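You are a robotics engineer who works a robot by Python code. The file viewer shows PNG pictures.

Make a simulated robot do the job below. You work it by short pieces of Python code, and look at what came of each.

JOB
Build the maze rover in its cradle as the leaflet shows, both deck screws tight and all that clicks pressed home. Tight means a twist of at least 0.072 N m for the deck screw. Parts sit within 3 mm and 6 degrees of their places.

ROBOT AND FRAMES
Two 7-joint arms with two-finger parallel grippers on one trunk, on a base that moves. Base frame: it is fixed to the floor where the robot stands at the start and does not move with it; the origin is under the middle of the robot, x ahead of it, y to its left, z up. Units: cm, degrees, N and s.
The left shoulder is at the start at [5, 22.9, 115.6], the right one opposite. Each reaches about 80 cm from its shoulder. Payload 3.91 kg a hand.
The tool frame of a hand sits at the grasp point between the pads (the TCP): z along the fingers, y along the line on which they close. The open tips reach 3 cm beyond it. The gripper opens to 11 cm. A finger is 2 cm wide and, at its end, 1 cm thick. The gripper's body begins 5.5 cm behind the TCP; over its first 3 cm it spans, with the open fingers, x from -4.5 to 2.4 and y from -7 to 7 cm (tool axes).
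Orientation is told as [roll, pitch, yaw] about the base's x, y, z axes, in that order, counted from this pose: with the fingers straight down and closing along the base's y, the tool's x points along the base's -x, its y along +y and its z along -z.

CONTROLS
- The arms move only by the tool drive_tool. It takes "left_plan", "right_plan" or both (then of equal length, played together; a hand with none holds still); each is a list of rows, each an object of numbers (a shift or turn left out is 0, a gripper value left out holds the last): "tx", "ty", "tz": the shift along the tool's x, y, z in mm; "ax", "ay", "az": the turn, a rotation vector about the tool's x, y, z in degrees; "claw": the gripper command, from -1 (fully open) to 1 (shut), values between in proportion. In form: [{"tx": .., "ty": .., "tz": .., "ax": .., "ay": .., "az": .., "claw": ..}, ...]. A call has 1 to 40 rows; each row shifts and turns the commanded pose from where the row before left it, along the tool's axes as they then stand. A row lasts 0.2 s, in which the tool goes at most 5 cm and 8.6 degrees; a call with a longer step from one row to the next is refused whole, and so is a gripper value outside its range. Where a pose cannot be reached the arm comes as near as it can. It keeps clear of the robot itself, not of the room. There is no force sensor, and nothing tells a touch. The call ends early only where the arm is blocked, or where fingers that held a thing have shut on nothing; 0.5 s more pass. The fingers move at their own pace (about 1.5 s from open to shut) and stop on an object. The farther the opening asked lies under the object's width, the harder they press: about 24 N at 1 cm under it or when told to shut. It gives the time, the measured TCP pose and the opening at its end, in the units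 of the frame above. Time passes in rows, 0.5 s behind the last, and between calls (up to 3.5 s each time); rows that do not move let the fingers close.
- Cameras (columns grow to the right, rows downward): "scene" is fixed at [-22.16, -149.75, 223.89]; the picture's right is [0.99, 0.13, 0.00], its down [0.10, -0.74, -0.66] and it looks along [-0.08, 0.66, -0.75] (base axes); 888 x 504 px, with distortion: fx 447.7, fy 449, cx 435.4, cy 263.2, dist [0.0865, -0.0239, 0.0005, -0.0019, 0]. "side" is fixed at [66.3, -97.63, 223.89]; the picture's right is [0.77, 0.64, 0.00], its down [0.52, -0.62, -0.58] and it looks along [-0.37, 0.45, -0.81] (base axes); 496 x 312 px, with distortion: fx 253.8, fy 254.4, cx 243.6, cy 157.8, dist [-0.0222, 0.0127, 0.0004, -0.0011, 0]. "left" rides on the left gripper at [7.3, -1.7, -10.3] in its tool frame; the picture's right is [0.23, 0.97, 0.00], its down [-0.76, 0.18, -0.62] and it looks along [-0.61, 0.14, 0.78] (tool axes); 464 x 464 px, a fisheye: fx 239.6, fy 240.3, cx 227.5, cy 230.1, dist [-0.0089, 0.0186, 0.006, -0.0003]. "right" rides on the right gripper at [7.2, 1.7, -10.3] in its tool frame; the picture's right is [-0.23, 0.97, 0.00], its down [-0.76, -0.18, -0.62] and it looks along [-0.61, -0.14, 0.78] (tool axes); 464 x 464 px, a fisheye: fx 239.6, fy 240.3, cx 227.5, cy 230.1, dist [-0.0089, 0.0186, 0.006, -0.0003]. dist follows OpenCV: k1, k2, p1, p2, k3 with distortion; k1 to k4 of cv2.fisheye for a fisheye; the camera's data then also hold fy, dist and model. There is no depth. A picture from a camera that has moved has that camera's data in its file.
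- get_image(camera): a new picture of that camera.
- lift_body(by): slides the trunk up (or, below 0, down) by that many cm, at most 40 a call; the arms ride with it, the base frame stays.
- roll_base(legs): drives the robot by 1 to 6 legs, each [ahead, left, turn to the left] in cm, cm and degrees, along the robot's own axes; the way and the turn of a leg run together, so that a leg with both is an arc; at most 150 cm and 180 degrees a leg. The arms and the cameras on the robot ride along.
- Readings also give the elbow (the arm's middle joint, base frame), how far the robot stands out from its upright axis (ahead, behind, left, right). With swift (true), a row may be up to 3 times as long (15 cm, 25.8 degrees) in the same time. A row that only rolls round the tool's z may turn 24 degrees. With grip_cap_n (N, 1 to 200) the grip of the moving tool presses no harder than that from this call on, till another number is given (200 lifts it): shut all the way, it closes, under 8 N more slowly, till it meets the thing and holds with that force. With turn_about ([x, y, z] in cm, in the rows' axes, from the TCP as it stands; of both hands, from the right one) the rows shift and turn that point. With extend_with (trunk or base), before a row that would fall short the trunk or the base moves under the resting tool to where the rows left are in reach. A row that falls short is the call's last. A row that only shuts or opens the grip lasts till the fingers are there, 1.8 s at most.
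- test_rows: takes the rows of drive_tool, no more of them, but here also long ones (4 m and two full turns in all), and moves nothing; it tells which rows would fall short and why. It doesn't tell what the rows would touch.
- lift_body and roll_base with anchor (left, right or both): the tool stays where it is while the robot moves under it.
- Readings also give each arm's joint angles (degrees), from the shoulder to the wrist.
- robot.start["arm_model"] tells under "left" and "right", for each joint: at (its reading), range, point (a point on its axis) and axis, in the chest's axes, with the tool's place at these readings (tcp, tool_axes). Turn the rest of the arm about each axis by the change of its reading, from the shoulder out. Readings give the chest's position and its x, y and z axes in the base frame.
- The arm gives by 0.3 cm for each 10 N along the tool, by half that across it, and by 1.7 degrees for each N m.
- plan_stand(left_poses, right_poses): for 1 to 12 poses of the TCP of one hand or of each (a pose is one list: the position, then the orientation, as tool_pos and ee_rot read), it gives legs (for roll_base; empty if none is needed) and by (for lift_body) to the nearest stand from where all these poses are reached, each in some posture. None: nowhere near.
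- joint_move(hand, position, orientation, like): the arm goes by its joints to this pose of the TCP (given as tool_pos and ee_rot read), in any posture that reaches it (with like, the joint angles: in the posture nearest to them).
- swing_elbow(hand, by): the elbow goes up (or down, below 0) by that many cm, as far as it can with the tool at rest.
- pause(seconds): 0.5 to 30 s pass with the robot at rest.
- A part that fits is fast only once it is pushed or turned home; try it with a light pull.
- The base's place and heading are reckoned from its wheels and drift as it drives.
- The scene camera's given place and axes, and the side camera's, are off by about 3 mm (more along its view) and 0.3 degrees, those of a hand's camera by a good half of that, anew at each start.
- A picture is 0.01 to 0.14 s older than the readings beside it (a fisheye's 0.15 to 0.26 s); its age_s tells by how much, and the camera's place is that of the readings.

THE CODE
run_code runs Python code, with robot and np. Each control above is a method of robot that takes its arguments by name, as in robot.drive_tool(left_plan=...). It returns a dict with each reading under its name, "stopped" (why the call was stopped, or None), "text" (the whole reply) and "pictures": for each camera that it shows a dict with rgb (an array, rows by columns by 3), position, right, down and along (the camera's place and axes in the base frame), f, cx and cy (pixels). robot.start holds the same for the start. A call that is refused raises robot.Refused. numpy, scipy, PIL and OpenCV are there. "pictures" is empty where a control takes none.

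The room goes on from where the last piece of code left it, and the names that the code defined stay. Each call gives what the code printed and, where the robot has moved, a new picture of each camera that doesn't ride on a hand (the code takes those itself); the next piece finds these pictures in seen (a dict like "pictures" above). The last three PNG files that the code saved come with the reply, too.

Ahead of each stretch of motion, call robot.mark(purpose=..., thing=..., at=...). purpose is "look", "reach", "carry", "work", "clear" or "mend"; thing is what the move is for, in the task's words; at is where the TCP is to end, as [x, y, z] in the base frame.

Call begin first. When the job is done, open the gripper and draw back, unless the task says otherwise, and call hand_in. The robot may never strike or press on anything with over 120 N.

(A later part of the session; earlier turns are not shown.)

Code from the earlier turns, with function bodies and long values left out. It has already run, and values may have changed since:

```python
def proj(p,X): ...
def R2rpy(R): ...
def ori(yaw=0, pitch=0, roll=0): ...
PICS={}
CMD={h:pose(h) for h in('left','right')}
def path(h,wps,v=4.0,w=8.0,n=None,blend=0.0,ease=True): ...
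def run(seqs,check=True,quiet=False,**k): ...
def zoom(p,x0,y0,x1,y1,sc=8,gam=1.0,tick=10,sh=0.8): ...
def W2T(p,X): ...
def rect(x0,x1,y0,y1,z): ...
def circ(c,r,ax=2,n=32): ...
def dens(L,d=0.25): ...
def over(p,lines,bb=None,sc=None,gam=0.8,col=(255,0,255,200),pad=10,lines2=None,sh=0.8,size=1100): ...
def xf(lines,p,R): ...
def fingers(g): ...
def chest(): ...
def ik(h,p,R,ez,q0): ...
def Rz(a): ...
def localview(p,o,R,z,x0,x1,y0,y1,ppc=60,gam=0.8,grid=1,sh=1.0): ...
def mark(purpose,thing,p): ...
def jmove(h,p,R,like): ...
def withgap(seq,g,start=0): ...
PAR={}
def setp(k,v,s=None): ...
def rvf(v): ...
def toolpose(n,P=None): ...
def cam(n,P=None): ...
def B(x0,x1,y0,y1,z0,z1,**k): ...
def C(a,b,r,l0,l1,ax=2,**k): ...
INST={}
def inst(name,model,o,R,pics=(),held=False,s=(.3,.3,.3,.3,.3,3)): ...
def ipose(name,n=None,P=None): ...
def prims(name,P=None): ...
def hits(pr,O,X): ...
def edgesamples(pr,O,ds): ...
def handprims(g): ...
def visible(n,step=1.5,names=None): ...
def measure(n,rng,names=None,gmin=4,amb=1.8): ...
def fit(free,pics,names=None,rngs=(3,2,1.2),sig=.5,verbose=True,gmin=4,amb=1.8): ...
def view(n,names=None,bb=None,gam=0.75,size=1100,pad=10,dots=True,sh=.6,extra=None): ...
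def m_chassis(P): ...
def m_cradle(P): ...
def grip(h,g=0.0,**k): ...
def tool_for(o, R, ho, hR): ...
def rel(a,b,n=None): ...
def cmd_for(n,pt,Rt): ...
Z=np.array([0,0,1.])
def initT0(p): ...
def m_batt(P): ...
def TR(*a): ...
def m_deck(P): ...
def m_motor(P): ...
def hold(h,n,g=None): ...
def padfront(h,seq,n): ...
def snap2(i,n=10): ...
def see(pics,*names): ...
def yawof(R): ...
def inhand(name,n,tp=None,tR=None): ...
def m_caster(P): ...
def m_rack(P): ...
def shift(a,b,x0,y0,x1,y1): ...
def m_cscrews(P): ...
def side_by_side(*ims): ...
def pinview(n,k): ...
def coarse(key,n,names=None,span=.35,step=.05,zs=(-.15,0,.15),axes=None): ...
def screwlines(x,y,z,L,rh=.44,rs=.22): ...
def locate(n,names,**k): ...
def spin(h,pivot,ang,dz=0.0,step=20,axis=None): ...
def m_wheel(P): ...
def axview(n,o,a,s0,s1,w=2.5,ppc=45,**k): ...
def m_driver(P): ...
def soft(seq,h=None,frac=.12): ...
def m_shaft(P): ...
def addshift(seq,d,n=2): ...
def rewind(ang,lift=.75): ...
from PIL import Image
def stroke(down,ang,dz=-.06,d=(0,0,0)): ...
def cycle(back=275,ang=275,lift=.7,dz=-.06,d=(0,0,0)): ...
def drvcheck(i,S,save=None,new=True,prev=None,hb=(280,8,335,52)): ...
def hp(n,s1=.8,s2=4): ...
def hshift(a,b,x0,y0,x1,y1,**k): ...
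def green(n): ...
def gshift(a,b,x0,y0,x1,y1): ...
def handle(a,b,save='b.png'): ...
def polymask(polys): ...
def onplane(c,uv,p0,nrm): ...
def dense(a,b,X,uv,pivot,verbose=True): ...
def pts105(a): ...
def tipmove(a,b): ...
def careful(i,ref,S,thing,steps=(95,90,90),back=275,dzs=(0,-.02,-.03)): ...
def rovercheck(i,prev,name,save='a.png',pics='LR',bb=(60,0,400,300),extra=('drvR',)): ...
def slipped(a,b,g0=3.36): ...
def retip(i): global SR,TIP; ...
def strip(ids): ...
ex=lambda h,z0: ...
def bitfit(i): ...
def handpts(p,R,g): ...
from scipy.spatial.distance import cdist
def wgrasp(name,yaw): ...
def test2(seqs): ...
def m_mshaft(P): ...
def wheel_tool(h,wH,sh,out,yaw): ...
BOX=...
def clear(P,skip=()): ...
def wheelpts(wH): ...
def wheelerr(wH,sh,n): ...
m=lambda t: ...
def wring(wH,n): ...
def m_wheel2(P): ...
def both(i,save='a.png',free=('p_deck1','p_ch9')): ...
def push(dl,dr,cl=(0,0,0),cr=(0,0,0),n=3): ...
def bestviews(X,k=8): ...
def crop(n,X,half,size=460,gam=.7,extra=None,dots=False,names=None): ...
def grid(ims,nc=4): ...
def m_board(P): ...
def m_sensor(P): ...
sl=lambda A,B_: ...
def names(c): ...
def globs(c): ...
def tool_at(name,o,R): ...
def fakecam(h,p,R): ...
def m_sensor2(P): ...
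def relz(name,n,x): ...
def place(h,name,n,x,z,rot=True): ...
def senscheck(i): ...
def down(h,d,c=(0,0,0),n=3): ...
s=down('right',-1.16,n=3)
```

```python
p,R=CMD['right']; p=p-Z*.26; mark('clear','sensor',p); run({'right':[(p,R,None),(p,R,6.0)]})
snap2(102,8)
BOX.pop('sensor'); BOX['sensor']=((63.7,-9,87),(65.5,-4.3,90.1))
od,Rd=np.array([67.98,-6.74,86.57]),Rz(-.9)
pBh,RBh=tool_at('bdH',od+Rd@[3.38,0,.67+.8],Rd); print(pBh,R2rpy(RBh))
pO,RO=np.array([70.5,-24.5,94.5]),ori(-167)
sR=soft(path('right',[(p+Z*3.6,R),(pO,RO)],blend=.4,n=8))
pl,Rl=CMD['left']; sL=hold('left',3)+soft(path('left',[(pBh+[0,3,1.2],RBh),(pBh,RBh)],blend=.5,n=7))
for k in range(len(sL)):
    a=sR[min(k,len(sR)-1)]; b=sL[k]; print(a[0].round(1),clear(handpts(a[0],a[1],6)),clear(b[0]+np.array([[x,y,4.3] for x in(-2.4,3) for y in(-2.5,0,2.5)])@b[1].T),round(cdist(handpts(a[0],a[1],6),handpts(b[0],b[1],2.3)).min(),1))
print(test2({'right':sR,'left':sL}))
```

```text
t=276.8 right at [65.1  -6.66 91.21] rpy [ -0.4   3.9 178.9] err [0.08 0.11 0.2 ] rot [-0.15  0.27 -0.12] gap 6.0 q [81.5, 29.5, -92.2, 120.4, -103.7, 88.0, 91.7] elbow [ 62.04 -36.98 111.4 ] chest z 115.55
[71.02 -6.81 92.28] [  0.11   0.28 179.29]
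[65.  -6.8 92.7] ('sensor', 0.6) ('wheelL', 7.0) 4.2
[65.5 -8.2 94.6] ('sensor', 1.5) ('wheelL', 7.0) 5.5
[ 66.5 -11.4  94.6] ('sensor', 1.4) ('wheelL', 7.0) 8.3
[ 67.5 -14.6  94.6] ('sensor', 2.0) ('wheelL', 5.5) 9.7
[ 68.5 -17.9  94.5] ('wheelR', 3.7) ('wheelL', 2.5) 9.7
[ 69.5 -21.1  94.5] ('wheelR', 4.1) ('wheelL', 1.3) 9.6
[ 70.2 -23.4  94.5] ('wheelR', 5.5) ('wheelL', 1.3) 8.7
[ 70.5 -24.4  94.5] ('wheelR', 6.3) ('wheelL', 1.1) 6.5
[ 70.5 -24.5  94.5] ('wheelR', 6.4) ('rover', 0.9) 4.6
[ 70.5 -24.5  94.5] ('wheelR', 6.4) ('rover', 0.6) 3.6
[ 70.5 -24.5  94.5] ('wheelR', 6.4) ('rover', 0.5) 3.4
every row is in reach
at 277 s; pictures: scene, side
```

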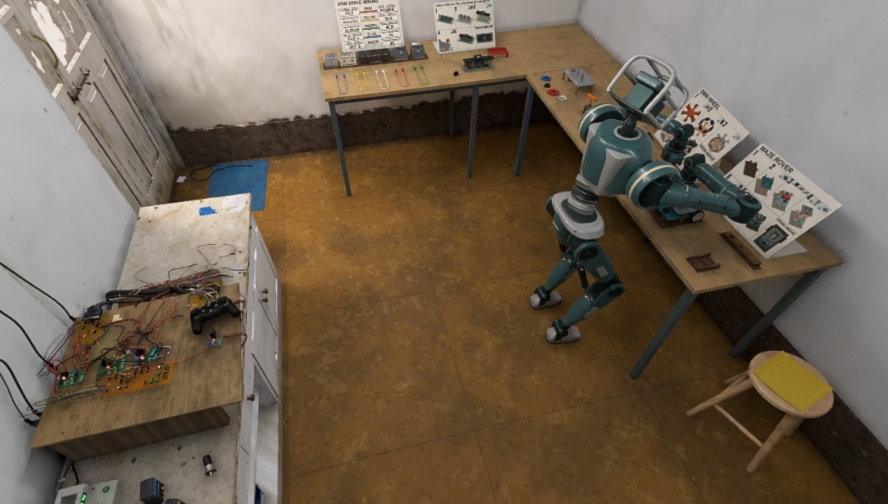

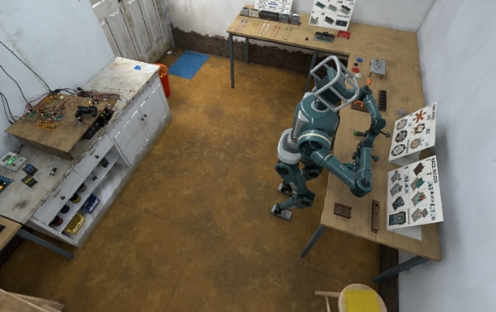

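```python
pO,RO=np.array([72.0,-25.5,94.5]),ori(-160); print(proj(fakecam('right',pO,RO),np.array([od+Rd@[x,0,1] for x in(-2.8,.7,6)])))
keep=dict(CMD); p,R=CMD['right']; pre=[(p+Z*1.2,R,None),(p+Z*3.2,R,None)]; CMD['right']=pre[-1][:2]
sR=pre+soft(path('right',[(p+[.5,-2,4.2],R),(pO,RO)],blend=.4,n=7)); CMD.update(keep)
sL=hold('left',3)+soft(path('left',[(pBh+[0,4,1.9],RBh),(pBh,RBh)],blend=.5,n=8))
mark('carry','board',pBh); run({'right':sR,'left':sL+[sL[-1]]})
inst('se2','sensor2',od+Rd@[-2.82,0,1.22],Rd,[],s=(.1,.1,.1,1,1,1))
def boardcheck(i):
    l,r=f'L{i}',f'R{i}'; snap2(i,12); see(l+' '+r,'cradle','deck1','ch9','w1f','w2f','bdH','se2'); INST['bdH']['via'][r]=l
    for n in(l,r): locate(n,['cradle','deck1'],verbose=False)
    fit(['p_bdH','d_'+l,'d_'+r,'p_deck1','p_se2'],[l,r],names=['cradle','deck1','bdH','se2'],rngs=(2,1.2),verbose=False); print('deck',PAR['p_deck1'],'in hand',PAR['p_bdH'])
    relz('bdH',l,3.38); relz('se2',r,-2.8)
    o,R=ipose('bdH',l); grid([crop(l,o,7,size=900,gam=.6,dots=True),crop(r,o,5,size=900,gam=.5,dots=True),],2).save('b.png')
PAR['p_deck1'][:]=[68.0,-6.75,86.57,0,0,-.4]
boardcheck(103)
```

```text
[[ 45.34 215.69]
 [ 36.34 187.4 ]
 [ 23.83 137.16]]
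t=279.5 right at [ 71.77 -25.59  94.66] rpy [   0.2   -0.1 -160.3] err [-0.23 -0.09  0.16] rot [-0.22  0.03 -0.3 ] gap 6.0 q [85.8, 57.9, -88.5, 112.1, -92.9, 89.2, 33.8] elbow [ 52.36 -48.56 114.36] chest z 115.53
t=279.5 left at [70.94 -6.82 92.25] rpy [  0.2   0.3 179. ] err [-0.08 -0.02 -0.03] rot [-0.09 -0.02 -0.29] gap 2.3 q [76.7, 3.9, -82.4, 87.9, -103.9, 95.9, 82.0] elbow [ 65.23  22.65 108.8 ] chest z 115.53
deck [68.   -6.78 86.58  0.07  0.34 -0.68] in hand [ 0.3  -0.04  4.26  0.2  -0.98 -0.07]
L103 bdH rel [-0.11 -0.01  1.53] rot [0.16 0.66 0.14] true-cmd [-0.06 -0.08  0.07]
R103 se2 rel [-0.11 -0.    1.12] rot [-0.47  1.2   0.03] true-cmd [-0.2  -0.11  0.18]
at 280 s; pictures: scene, side, b.png
```

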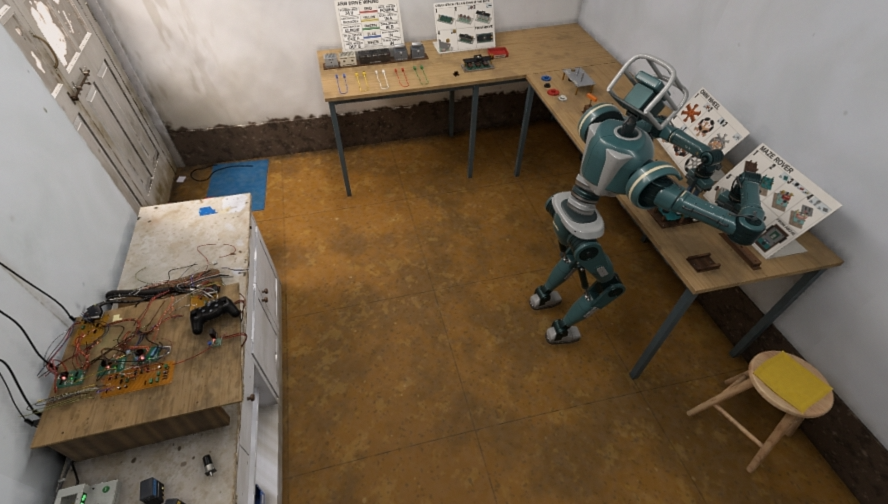

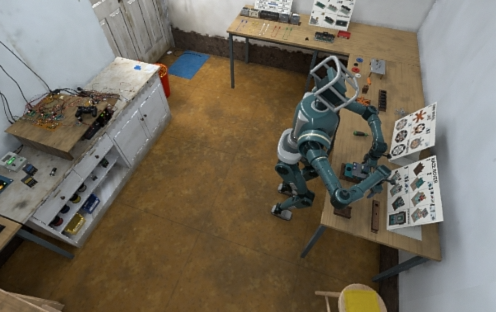

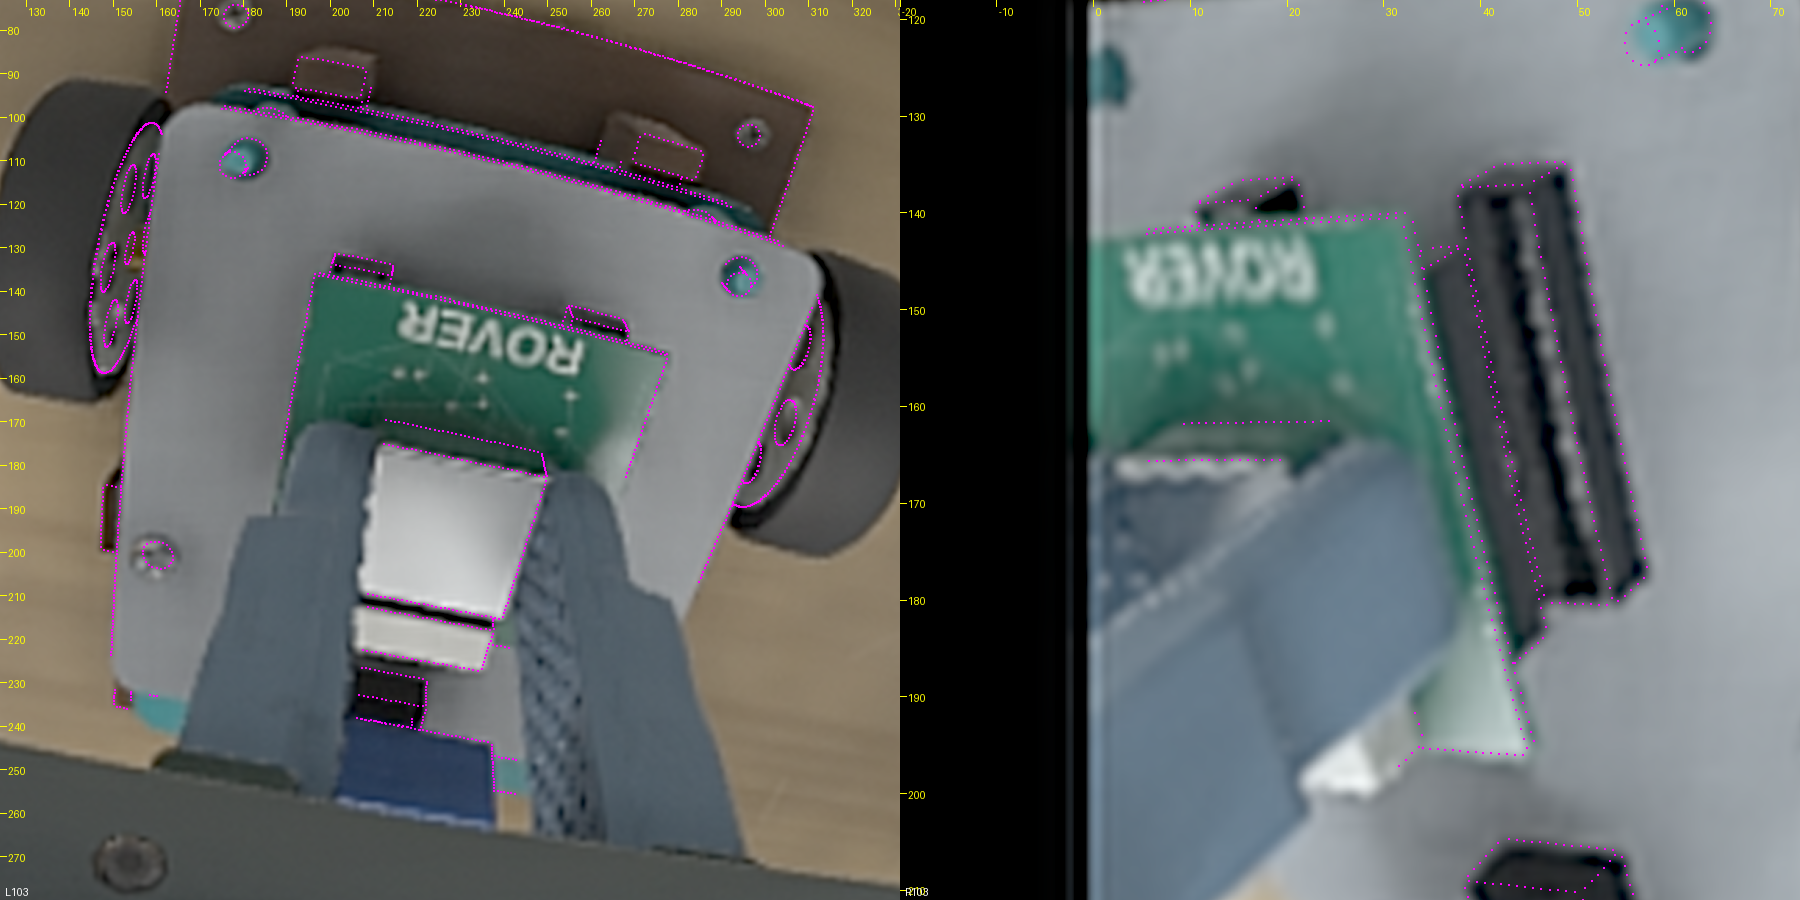

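```python
s=down('left',.72,(.09,.01,0),n=2); mark('carry','board',s[-1][0]); run({'left':s}); boardcheck(104)
```

```text
t=280.4 left at [71.08 -6.77 91.57] rpy [  0.2   0.3 179. ] err [-0.03  0.03  0.01] rot [-0.09 -0.02 -0.29] gap 2.3 q [76.1, 4.0, -82.9, 87.4, -104.5, 95.1, 81.5] elbow [ 65.42  22.78 108.29] chest z 115.53
deck [68.   -6.79 86.58  0.36  0.03 -0.73] in hand [ 0.3  -0.04  4.27  0.17 -0.81 -0.25]
L104 bdH rel [0.1  0.02 0.96] rot [-0.21  0.71  0.37] true-cmd [ 0.04 -0.07  0.24]
R104 se2 rel [-0.09  0.    1.14] rot [-0.72  1.48  0.14] true-cmd [-0.21 -0.1   0.18]
at 280 s; pictures: scene, side, b.png
```

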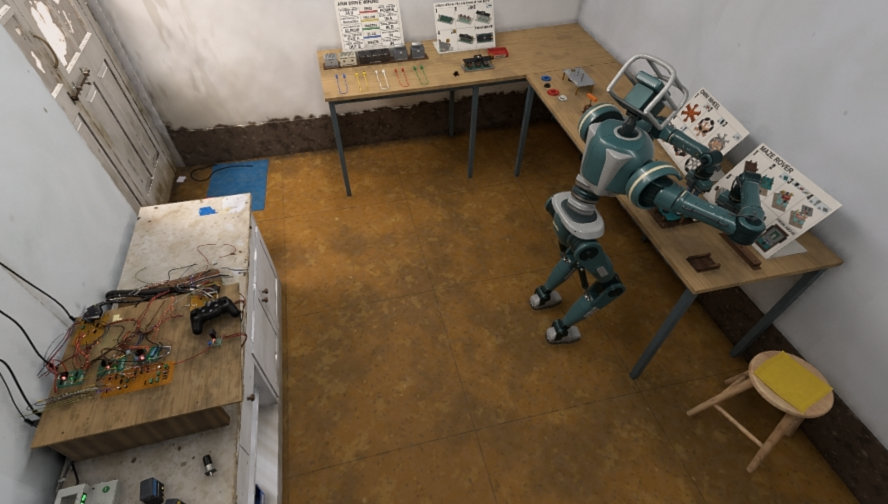

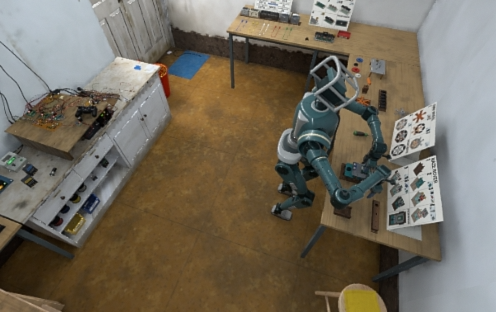

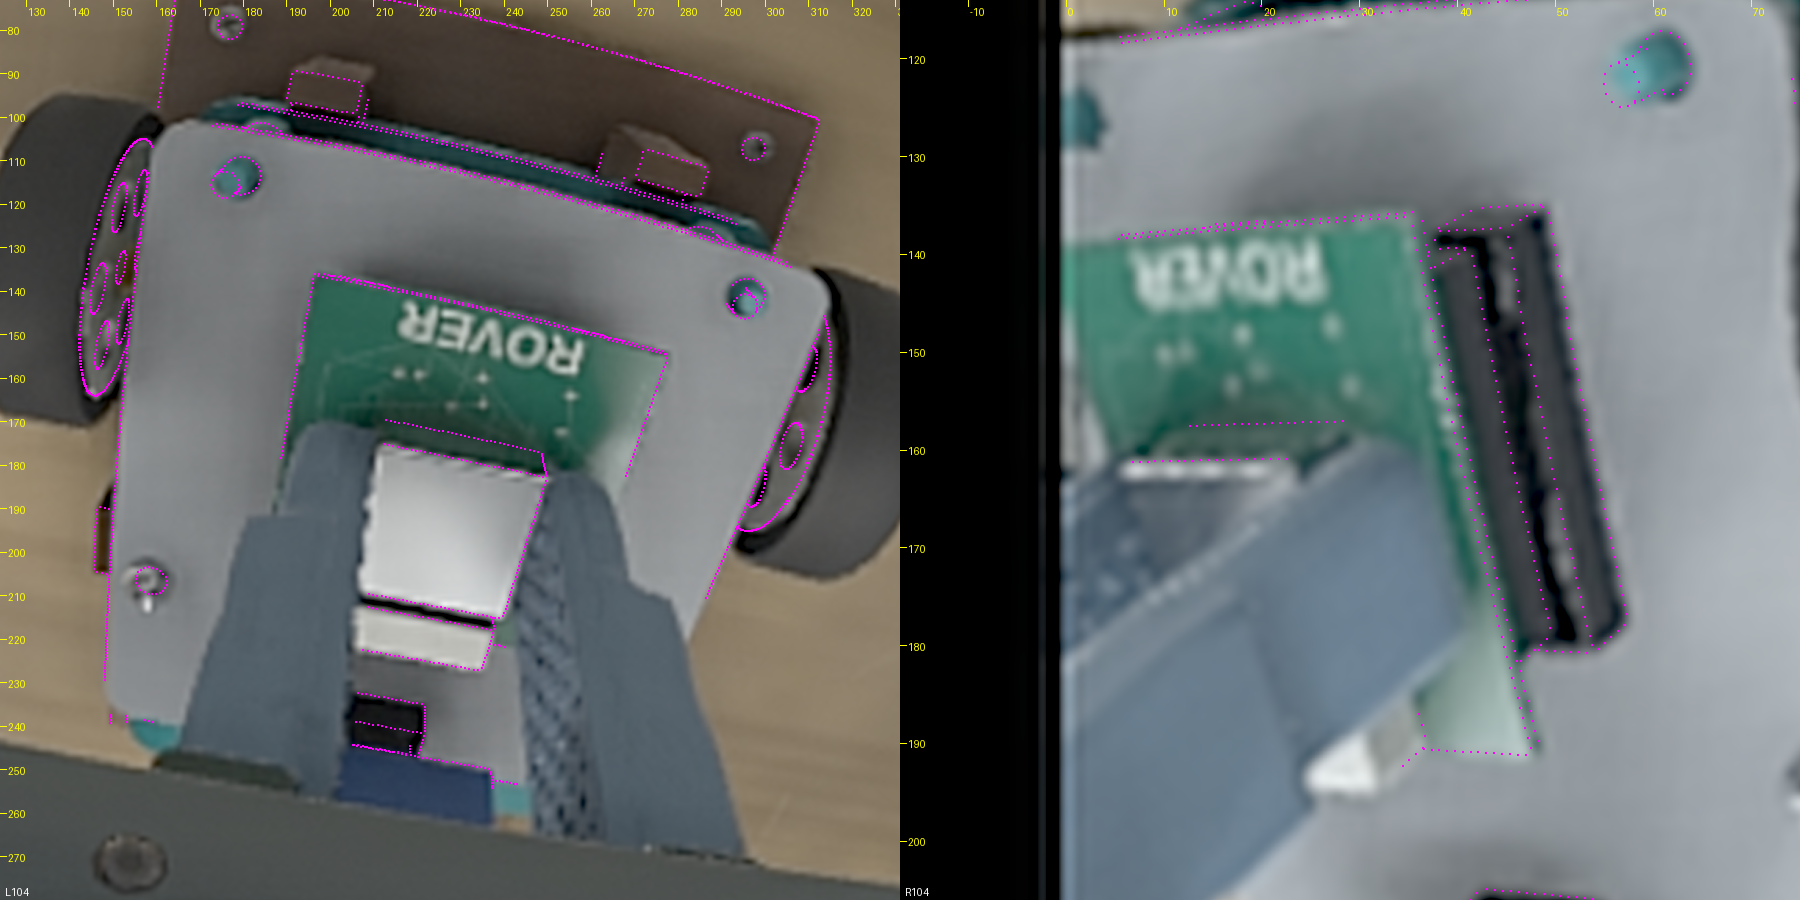

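```python
s=down('left',.6,(-.07,-.01,0),n=2); mark('work','board',s[-1][0]); run({'left':s}); boardcheck(105)
```

```text
t=281.3 left at [71.04 -6.72 90.93] rpy [  0.1   0.1 179. ] err [ 0.    0.08 -0.03] rot [ 0.02  0.18 -0.29] gap 2.3 q [75.5, 4.0, -83.4, 87.2, -104.9, 94.6, 81.4] elbow [ 64.88  23.05 108.14] chest z 115.54
deck [68.01 -6.8  86.6   0.61  0.23 -0.68] in hand [ 0.3  -0.04  4.26  0.39 -0.89 -0.01]
L105 bdH rel [-0.06  0.06  0.27] rot [-0.26  0.67  0.05] true-cmd [-0.03 -0.03  0.15]
R105 se2 rel [-0.12  0.04  1.1 ] rot [-0.82  1.42 -0.03] true-cmd [-0.2  -0.11  0.16]
at 281 s; pictures: scene, side, b.png
```

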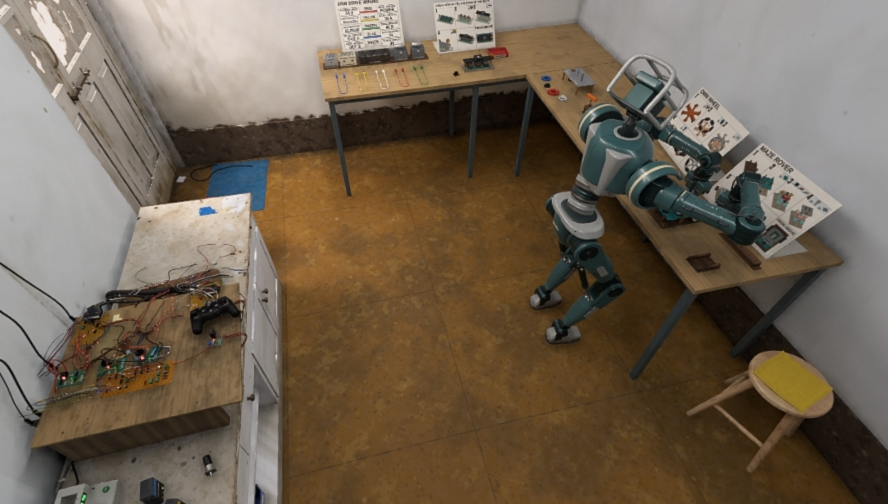

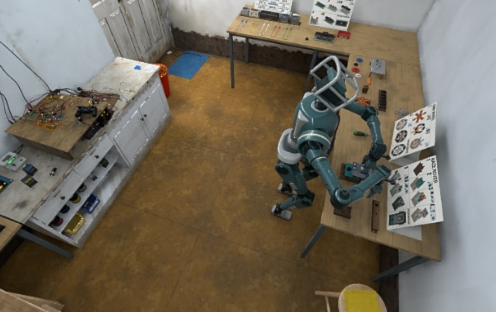

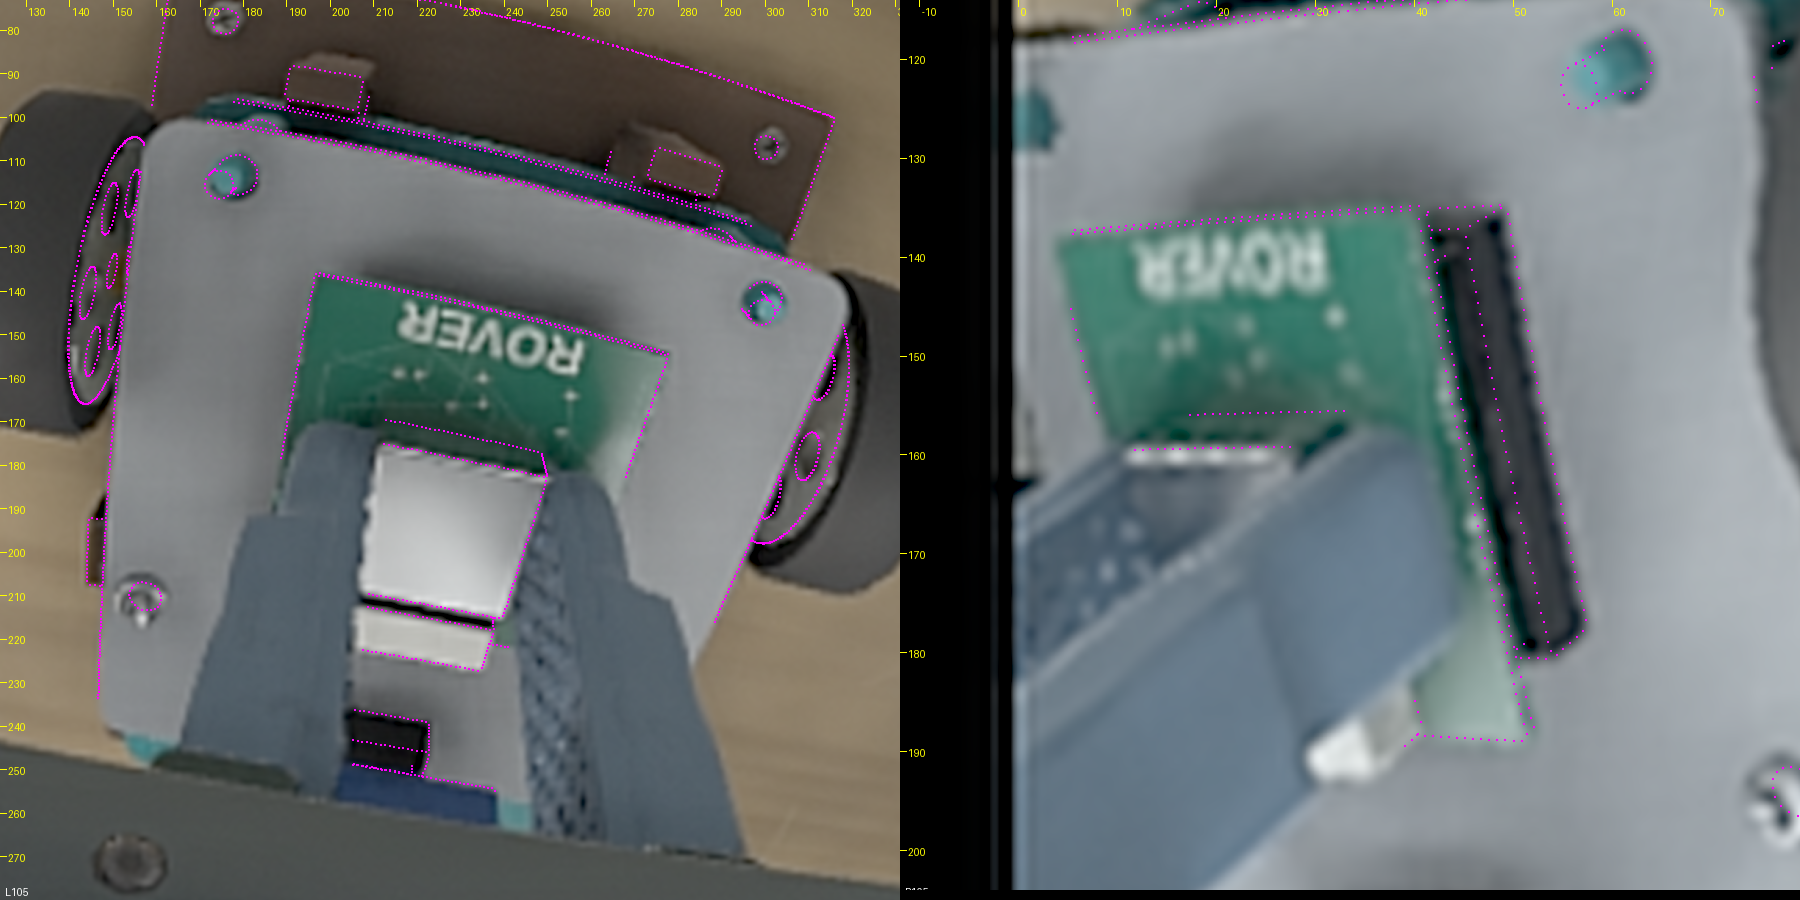

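```python
s=down('left',1.08,n=4); mark('work','board',s[-1][0]); run({'left':s}); boardcheck(106)
print(shift('R103','R105',45,100,100,215),shift('R105','R106',45,100,100,215))
```

```text
t=282.4 left at [70.91 -6.84 90.76] rpy [  0.1   0.2 178.9] err [-0.13 -0.03  0.88] rot [ 0.02  0.08 -0.39] gap 2.3 q [75.4, 4.0, -83.5, 87.1, -105.1, 94.4, 81.3] elbow [ 64.98  22.96 107.89] chest z 115.62
deck [68.01 -6.78 86.59  0.6   0.09 -0.78] in hand [ 0.3  -0.04  4.27  0.28 -0.86 -0.09]
L106 bdH rel [-0.04  0.03  0.02] rot [-0.18  0.72  0.15] true-cmd [-0.02 -0.05  0.98]
R106 se2 rel [-0.08  0.    1.14] rot [-0.3   1.32  0.12] true-cmd [-0.28 -0.08  0.19]
([0.07, -0.01], 0.981) ([0.36, -0.88], 0.988)
at 282 s; pictures: scene, side, b.png
```

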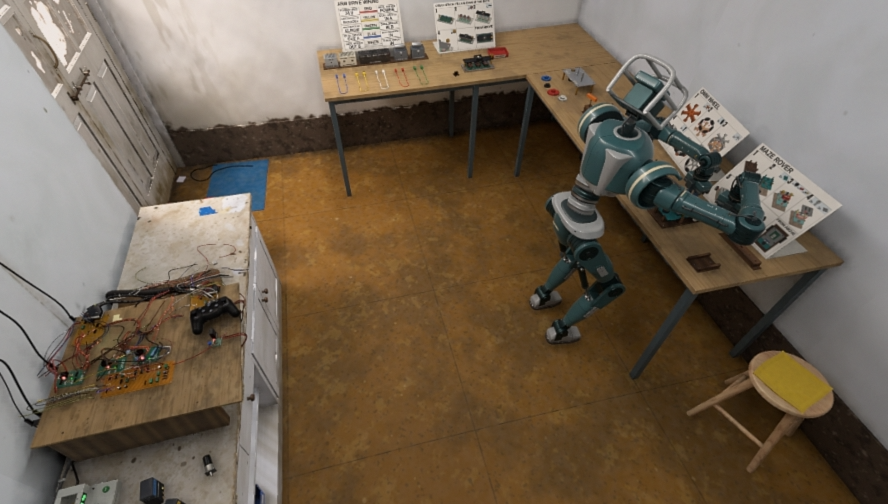

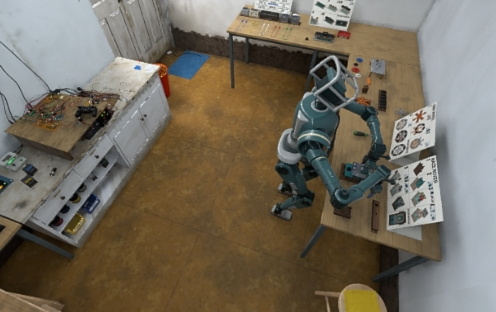

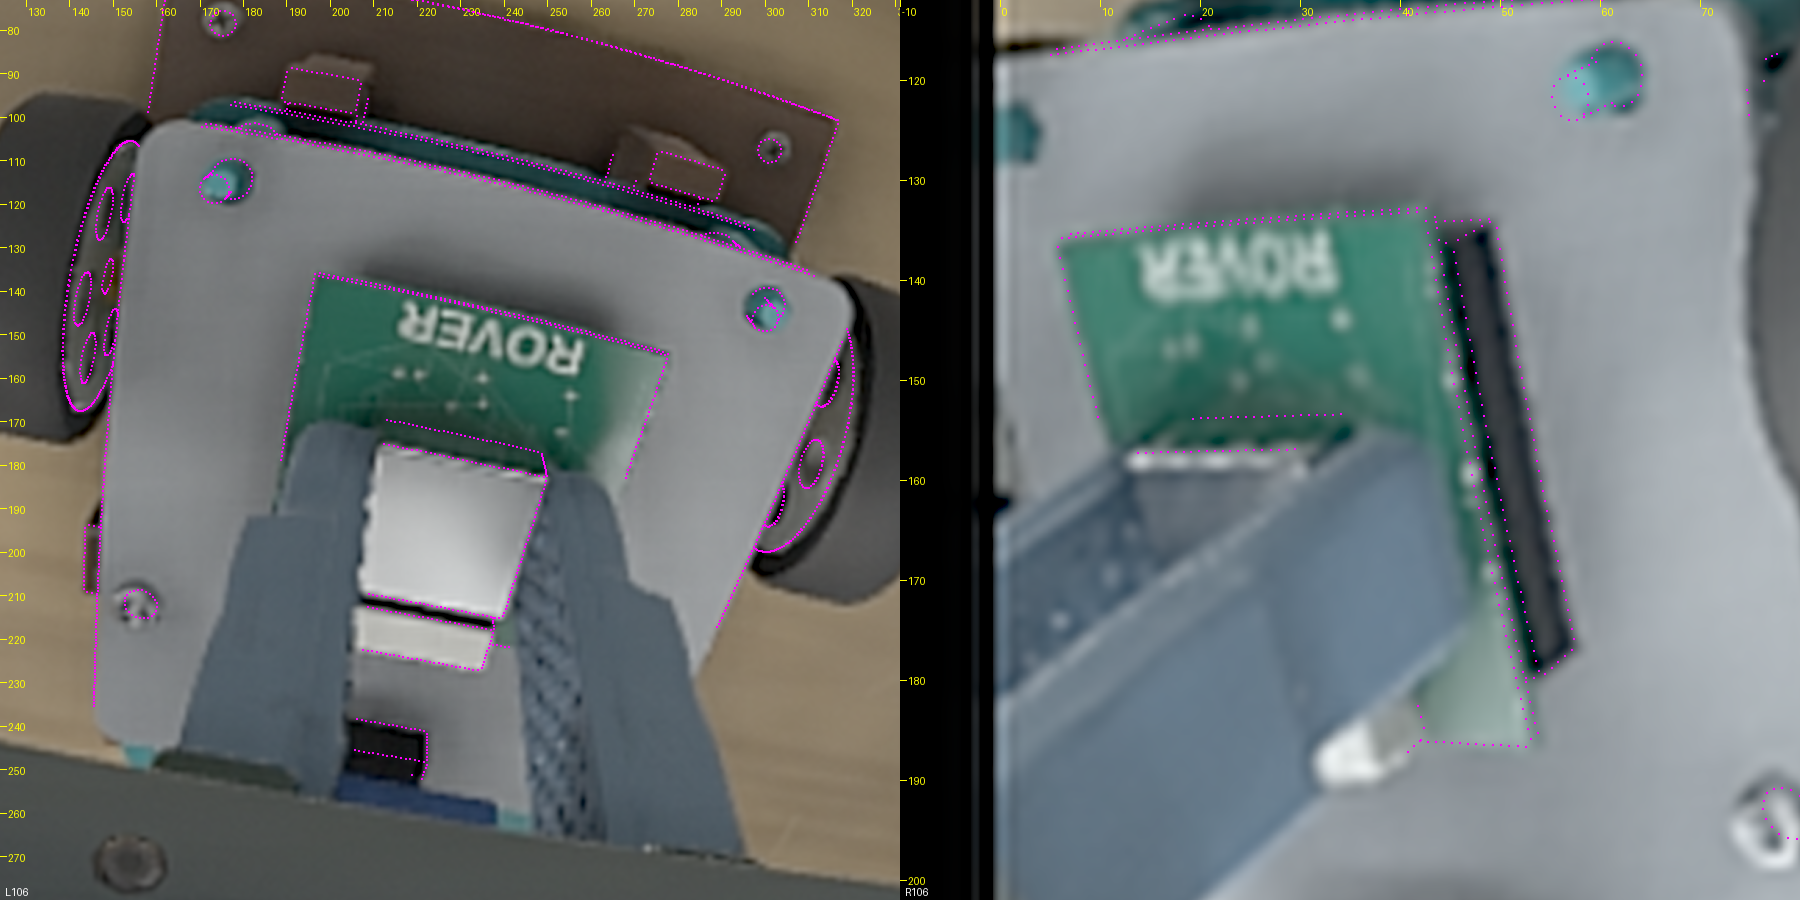

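```python
s=down('left',-1.2,n=3); mark('work','board',s[-1][0]); run({'left':s}); boardcheck(107)
print('deck in L',shift('L106','L107',165,98,310,155),'cradle in L',shift('L106','L107',285,92,320,115),shift('L106','L107',160,65,190,92),'deck in R',shift('R106','R107',45,100,100,215))
```

```text
t=283.7 left at [70.93 -6.69 90.93] rpy [  0.1   0.2 178.9] err [-0.1   0.11 -0.15] rot [ 0.02  0.08 -0.39] gap 2.3 q [75.6, 4.1, -83.4, 87.6, -104.9, 94.6, 81.7] elbow [ 65.17  22.61 108.11] chest z 115.58
deck [68.01 -6.75 86.62  0.41  0.11 -0.63] in hand [ 0.3  -0.03  4.27  0.26 -0.82 -0.05]
L107 bdH rel [-0.04  0.02  0.02] rot [-0.03  0.73  0.07] true-cmd [-0.01 -0.03 -0.18]
R107 se2 rel [-0.09  0.01  1.12] rot [-0.38  1.25  0.08] true-cmd [-0.18 -0.09  0.19]
deck in L ([-0.02, 0.05], 0.999) cradle in L ([0.31, 0.09], 0.99) ([0.45, -0.05], 0.985) deck in R ([-0.54, 0.76], 0.992)
at 284 s; pictures: scene, side, b.png
```

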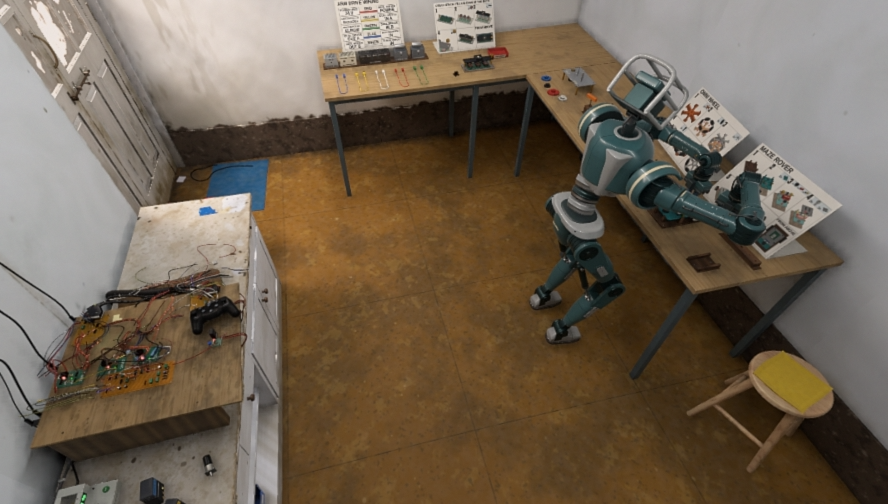

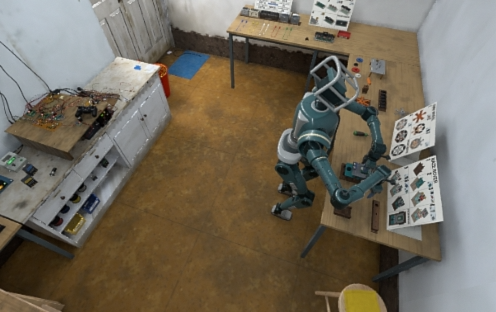

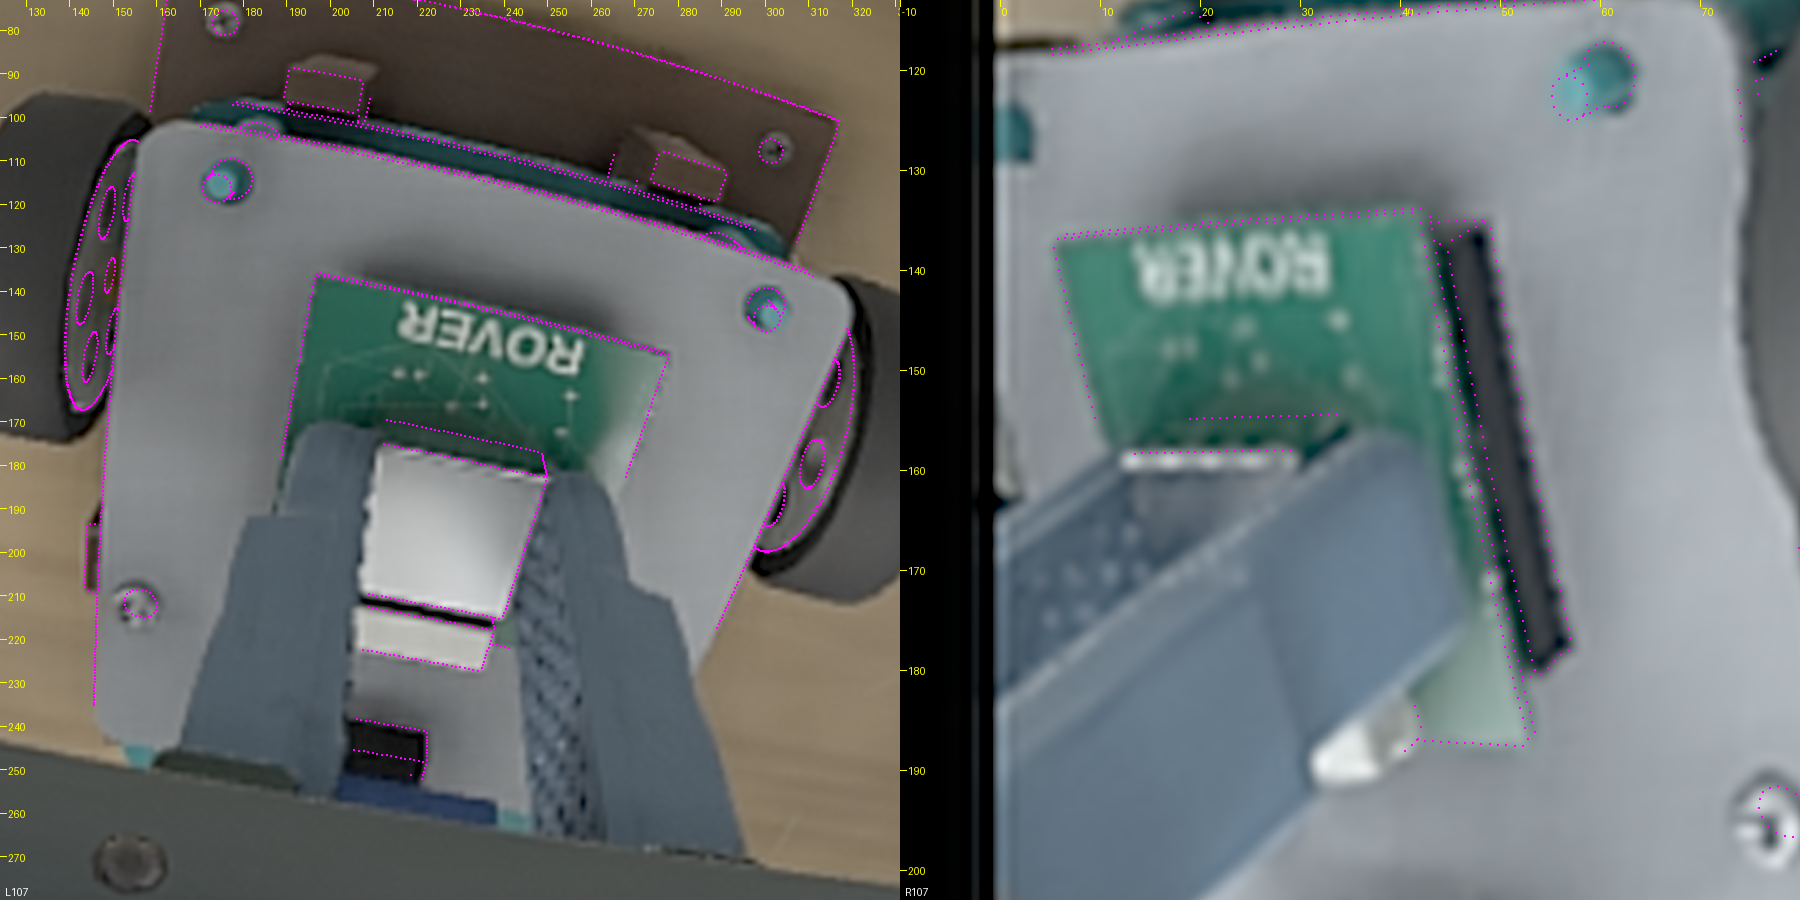

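```python
s=down('left',-.16,n=1); mark('work','board',s[-1][0]); run({'left':s}); boardcheck(108)
print('deck in L',shift('L106','L108',165,98,310,155),'cradle in L',shift('L106','L108',285,92,320,115),shift('L106','L108',160,65,190,92),'deck in R',shift('R107','R108',45,100,100,215))
def diffim(a,b,bb,sc=4,g=4):
    A=PICS[a]['rgb'].astype(float); Bm=PICS[b]['rgb'].astype(float); D=np.clip(128+g*(Bm*A.mean()/Bm.mean()-A),0,255).astype('uint8')
    im=Image.fromarray(D).crop(bb); return im.resize((im.width*sc,im.height*sc),Image.BICUBIC)
bb=(280,70,464,280)
side_by_side(zoom(PICS['L101'],*bb,3,.7),diffim('L99','L101',bb,3),diffim('L101','L102',bb,3)).save('a.png')
```

```text
t=284.1 left at [70.94 -6.7  90.98] rpy [  0.1   0.2 178.9] err [-0.09  0.11 -0.26] rot [ 0.02  0.08 -0.39] gap 2.3 q [75.6, 4.1, -83.4, 87.6, -104.9, 94.6, 81.7] elbow [ 65.17  22.61 108.11] chest z 115.58
deck [68.01 -6.77 86.74  0.56  0.01 -0.6 ] in hand [ 0.3  -0.03  4.27  0.24 -0.99 -0.07]
L108 bdH rel [-0.04  0.02  0.01] rot [-0.27  0.96  0.1 ] true-cmd [-0.01 -0.04 -0.22]
R108 se2 rel [-0.12  0.07  1.08] rot [-0.73  1.35  0.05] true-cmd [-0.19 -0.09  0.17]
deck in L ([-0.03, 0.04], 0.998) cradle in L ([-0.35, -0.19], 0.988) ([0.57, -0.02], 0.986) deck in R ([-0.7, 0.5], 0.994)
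at 284 s; pictures: scene, side, b.png, a.png
```

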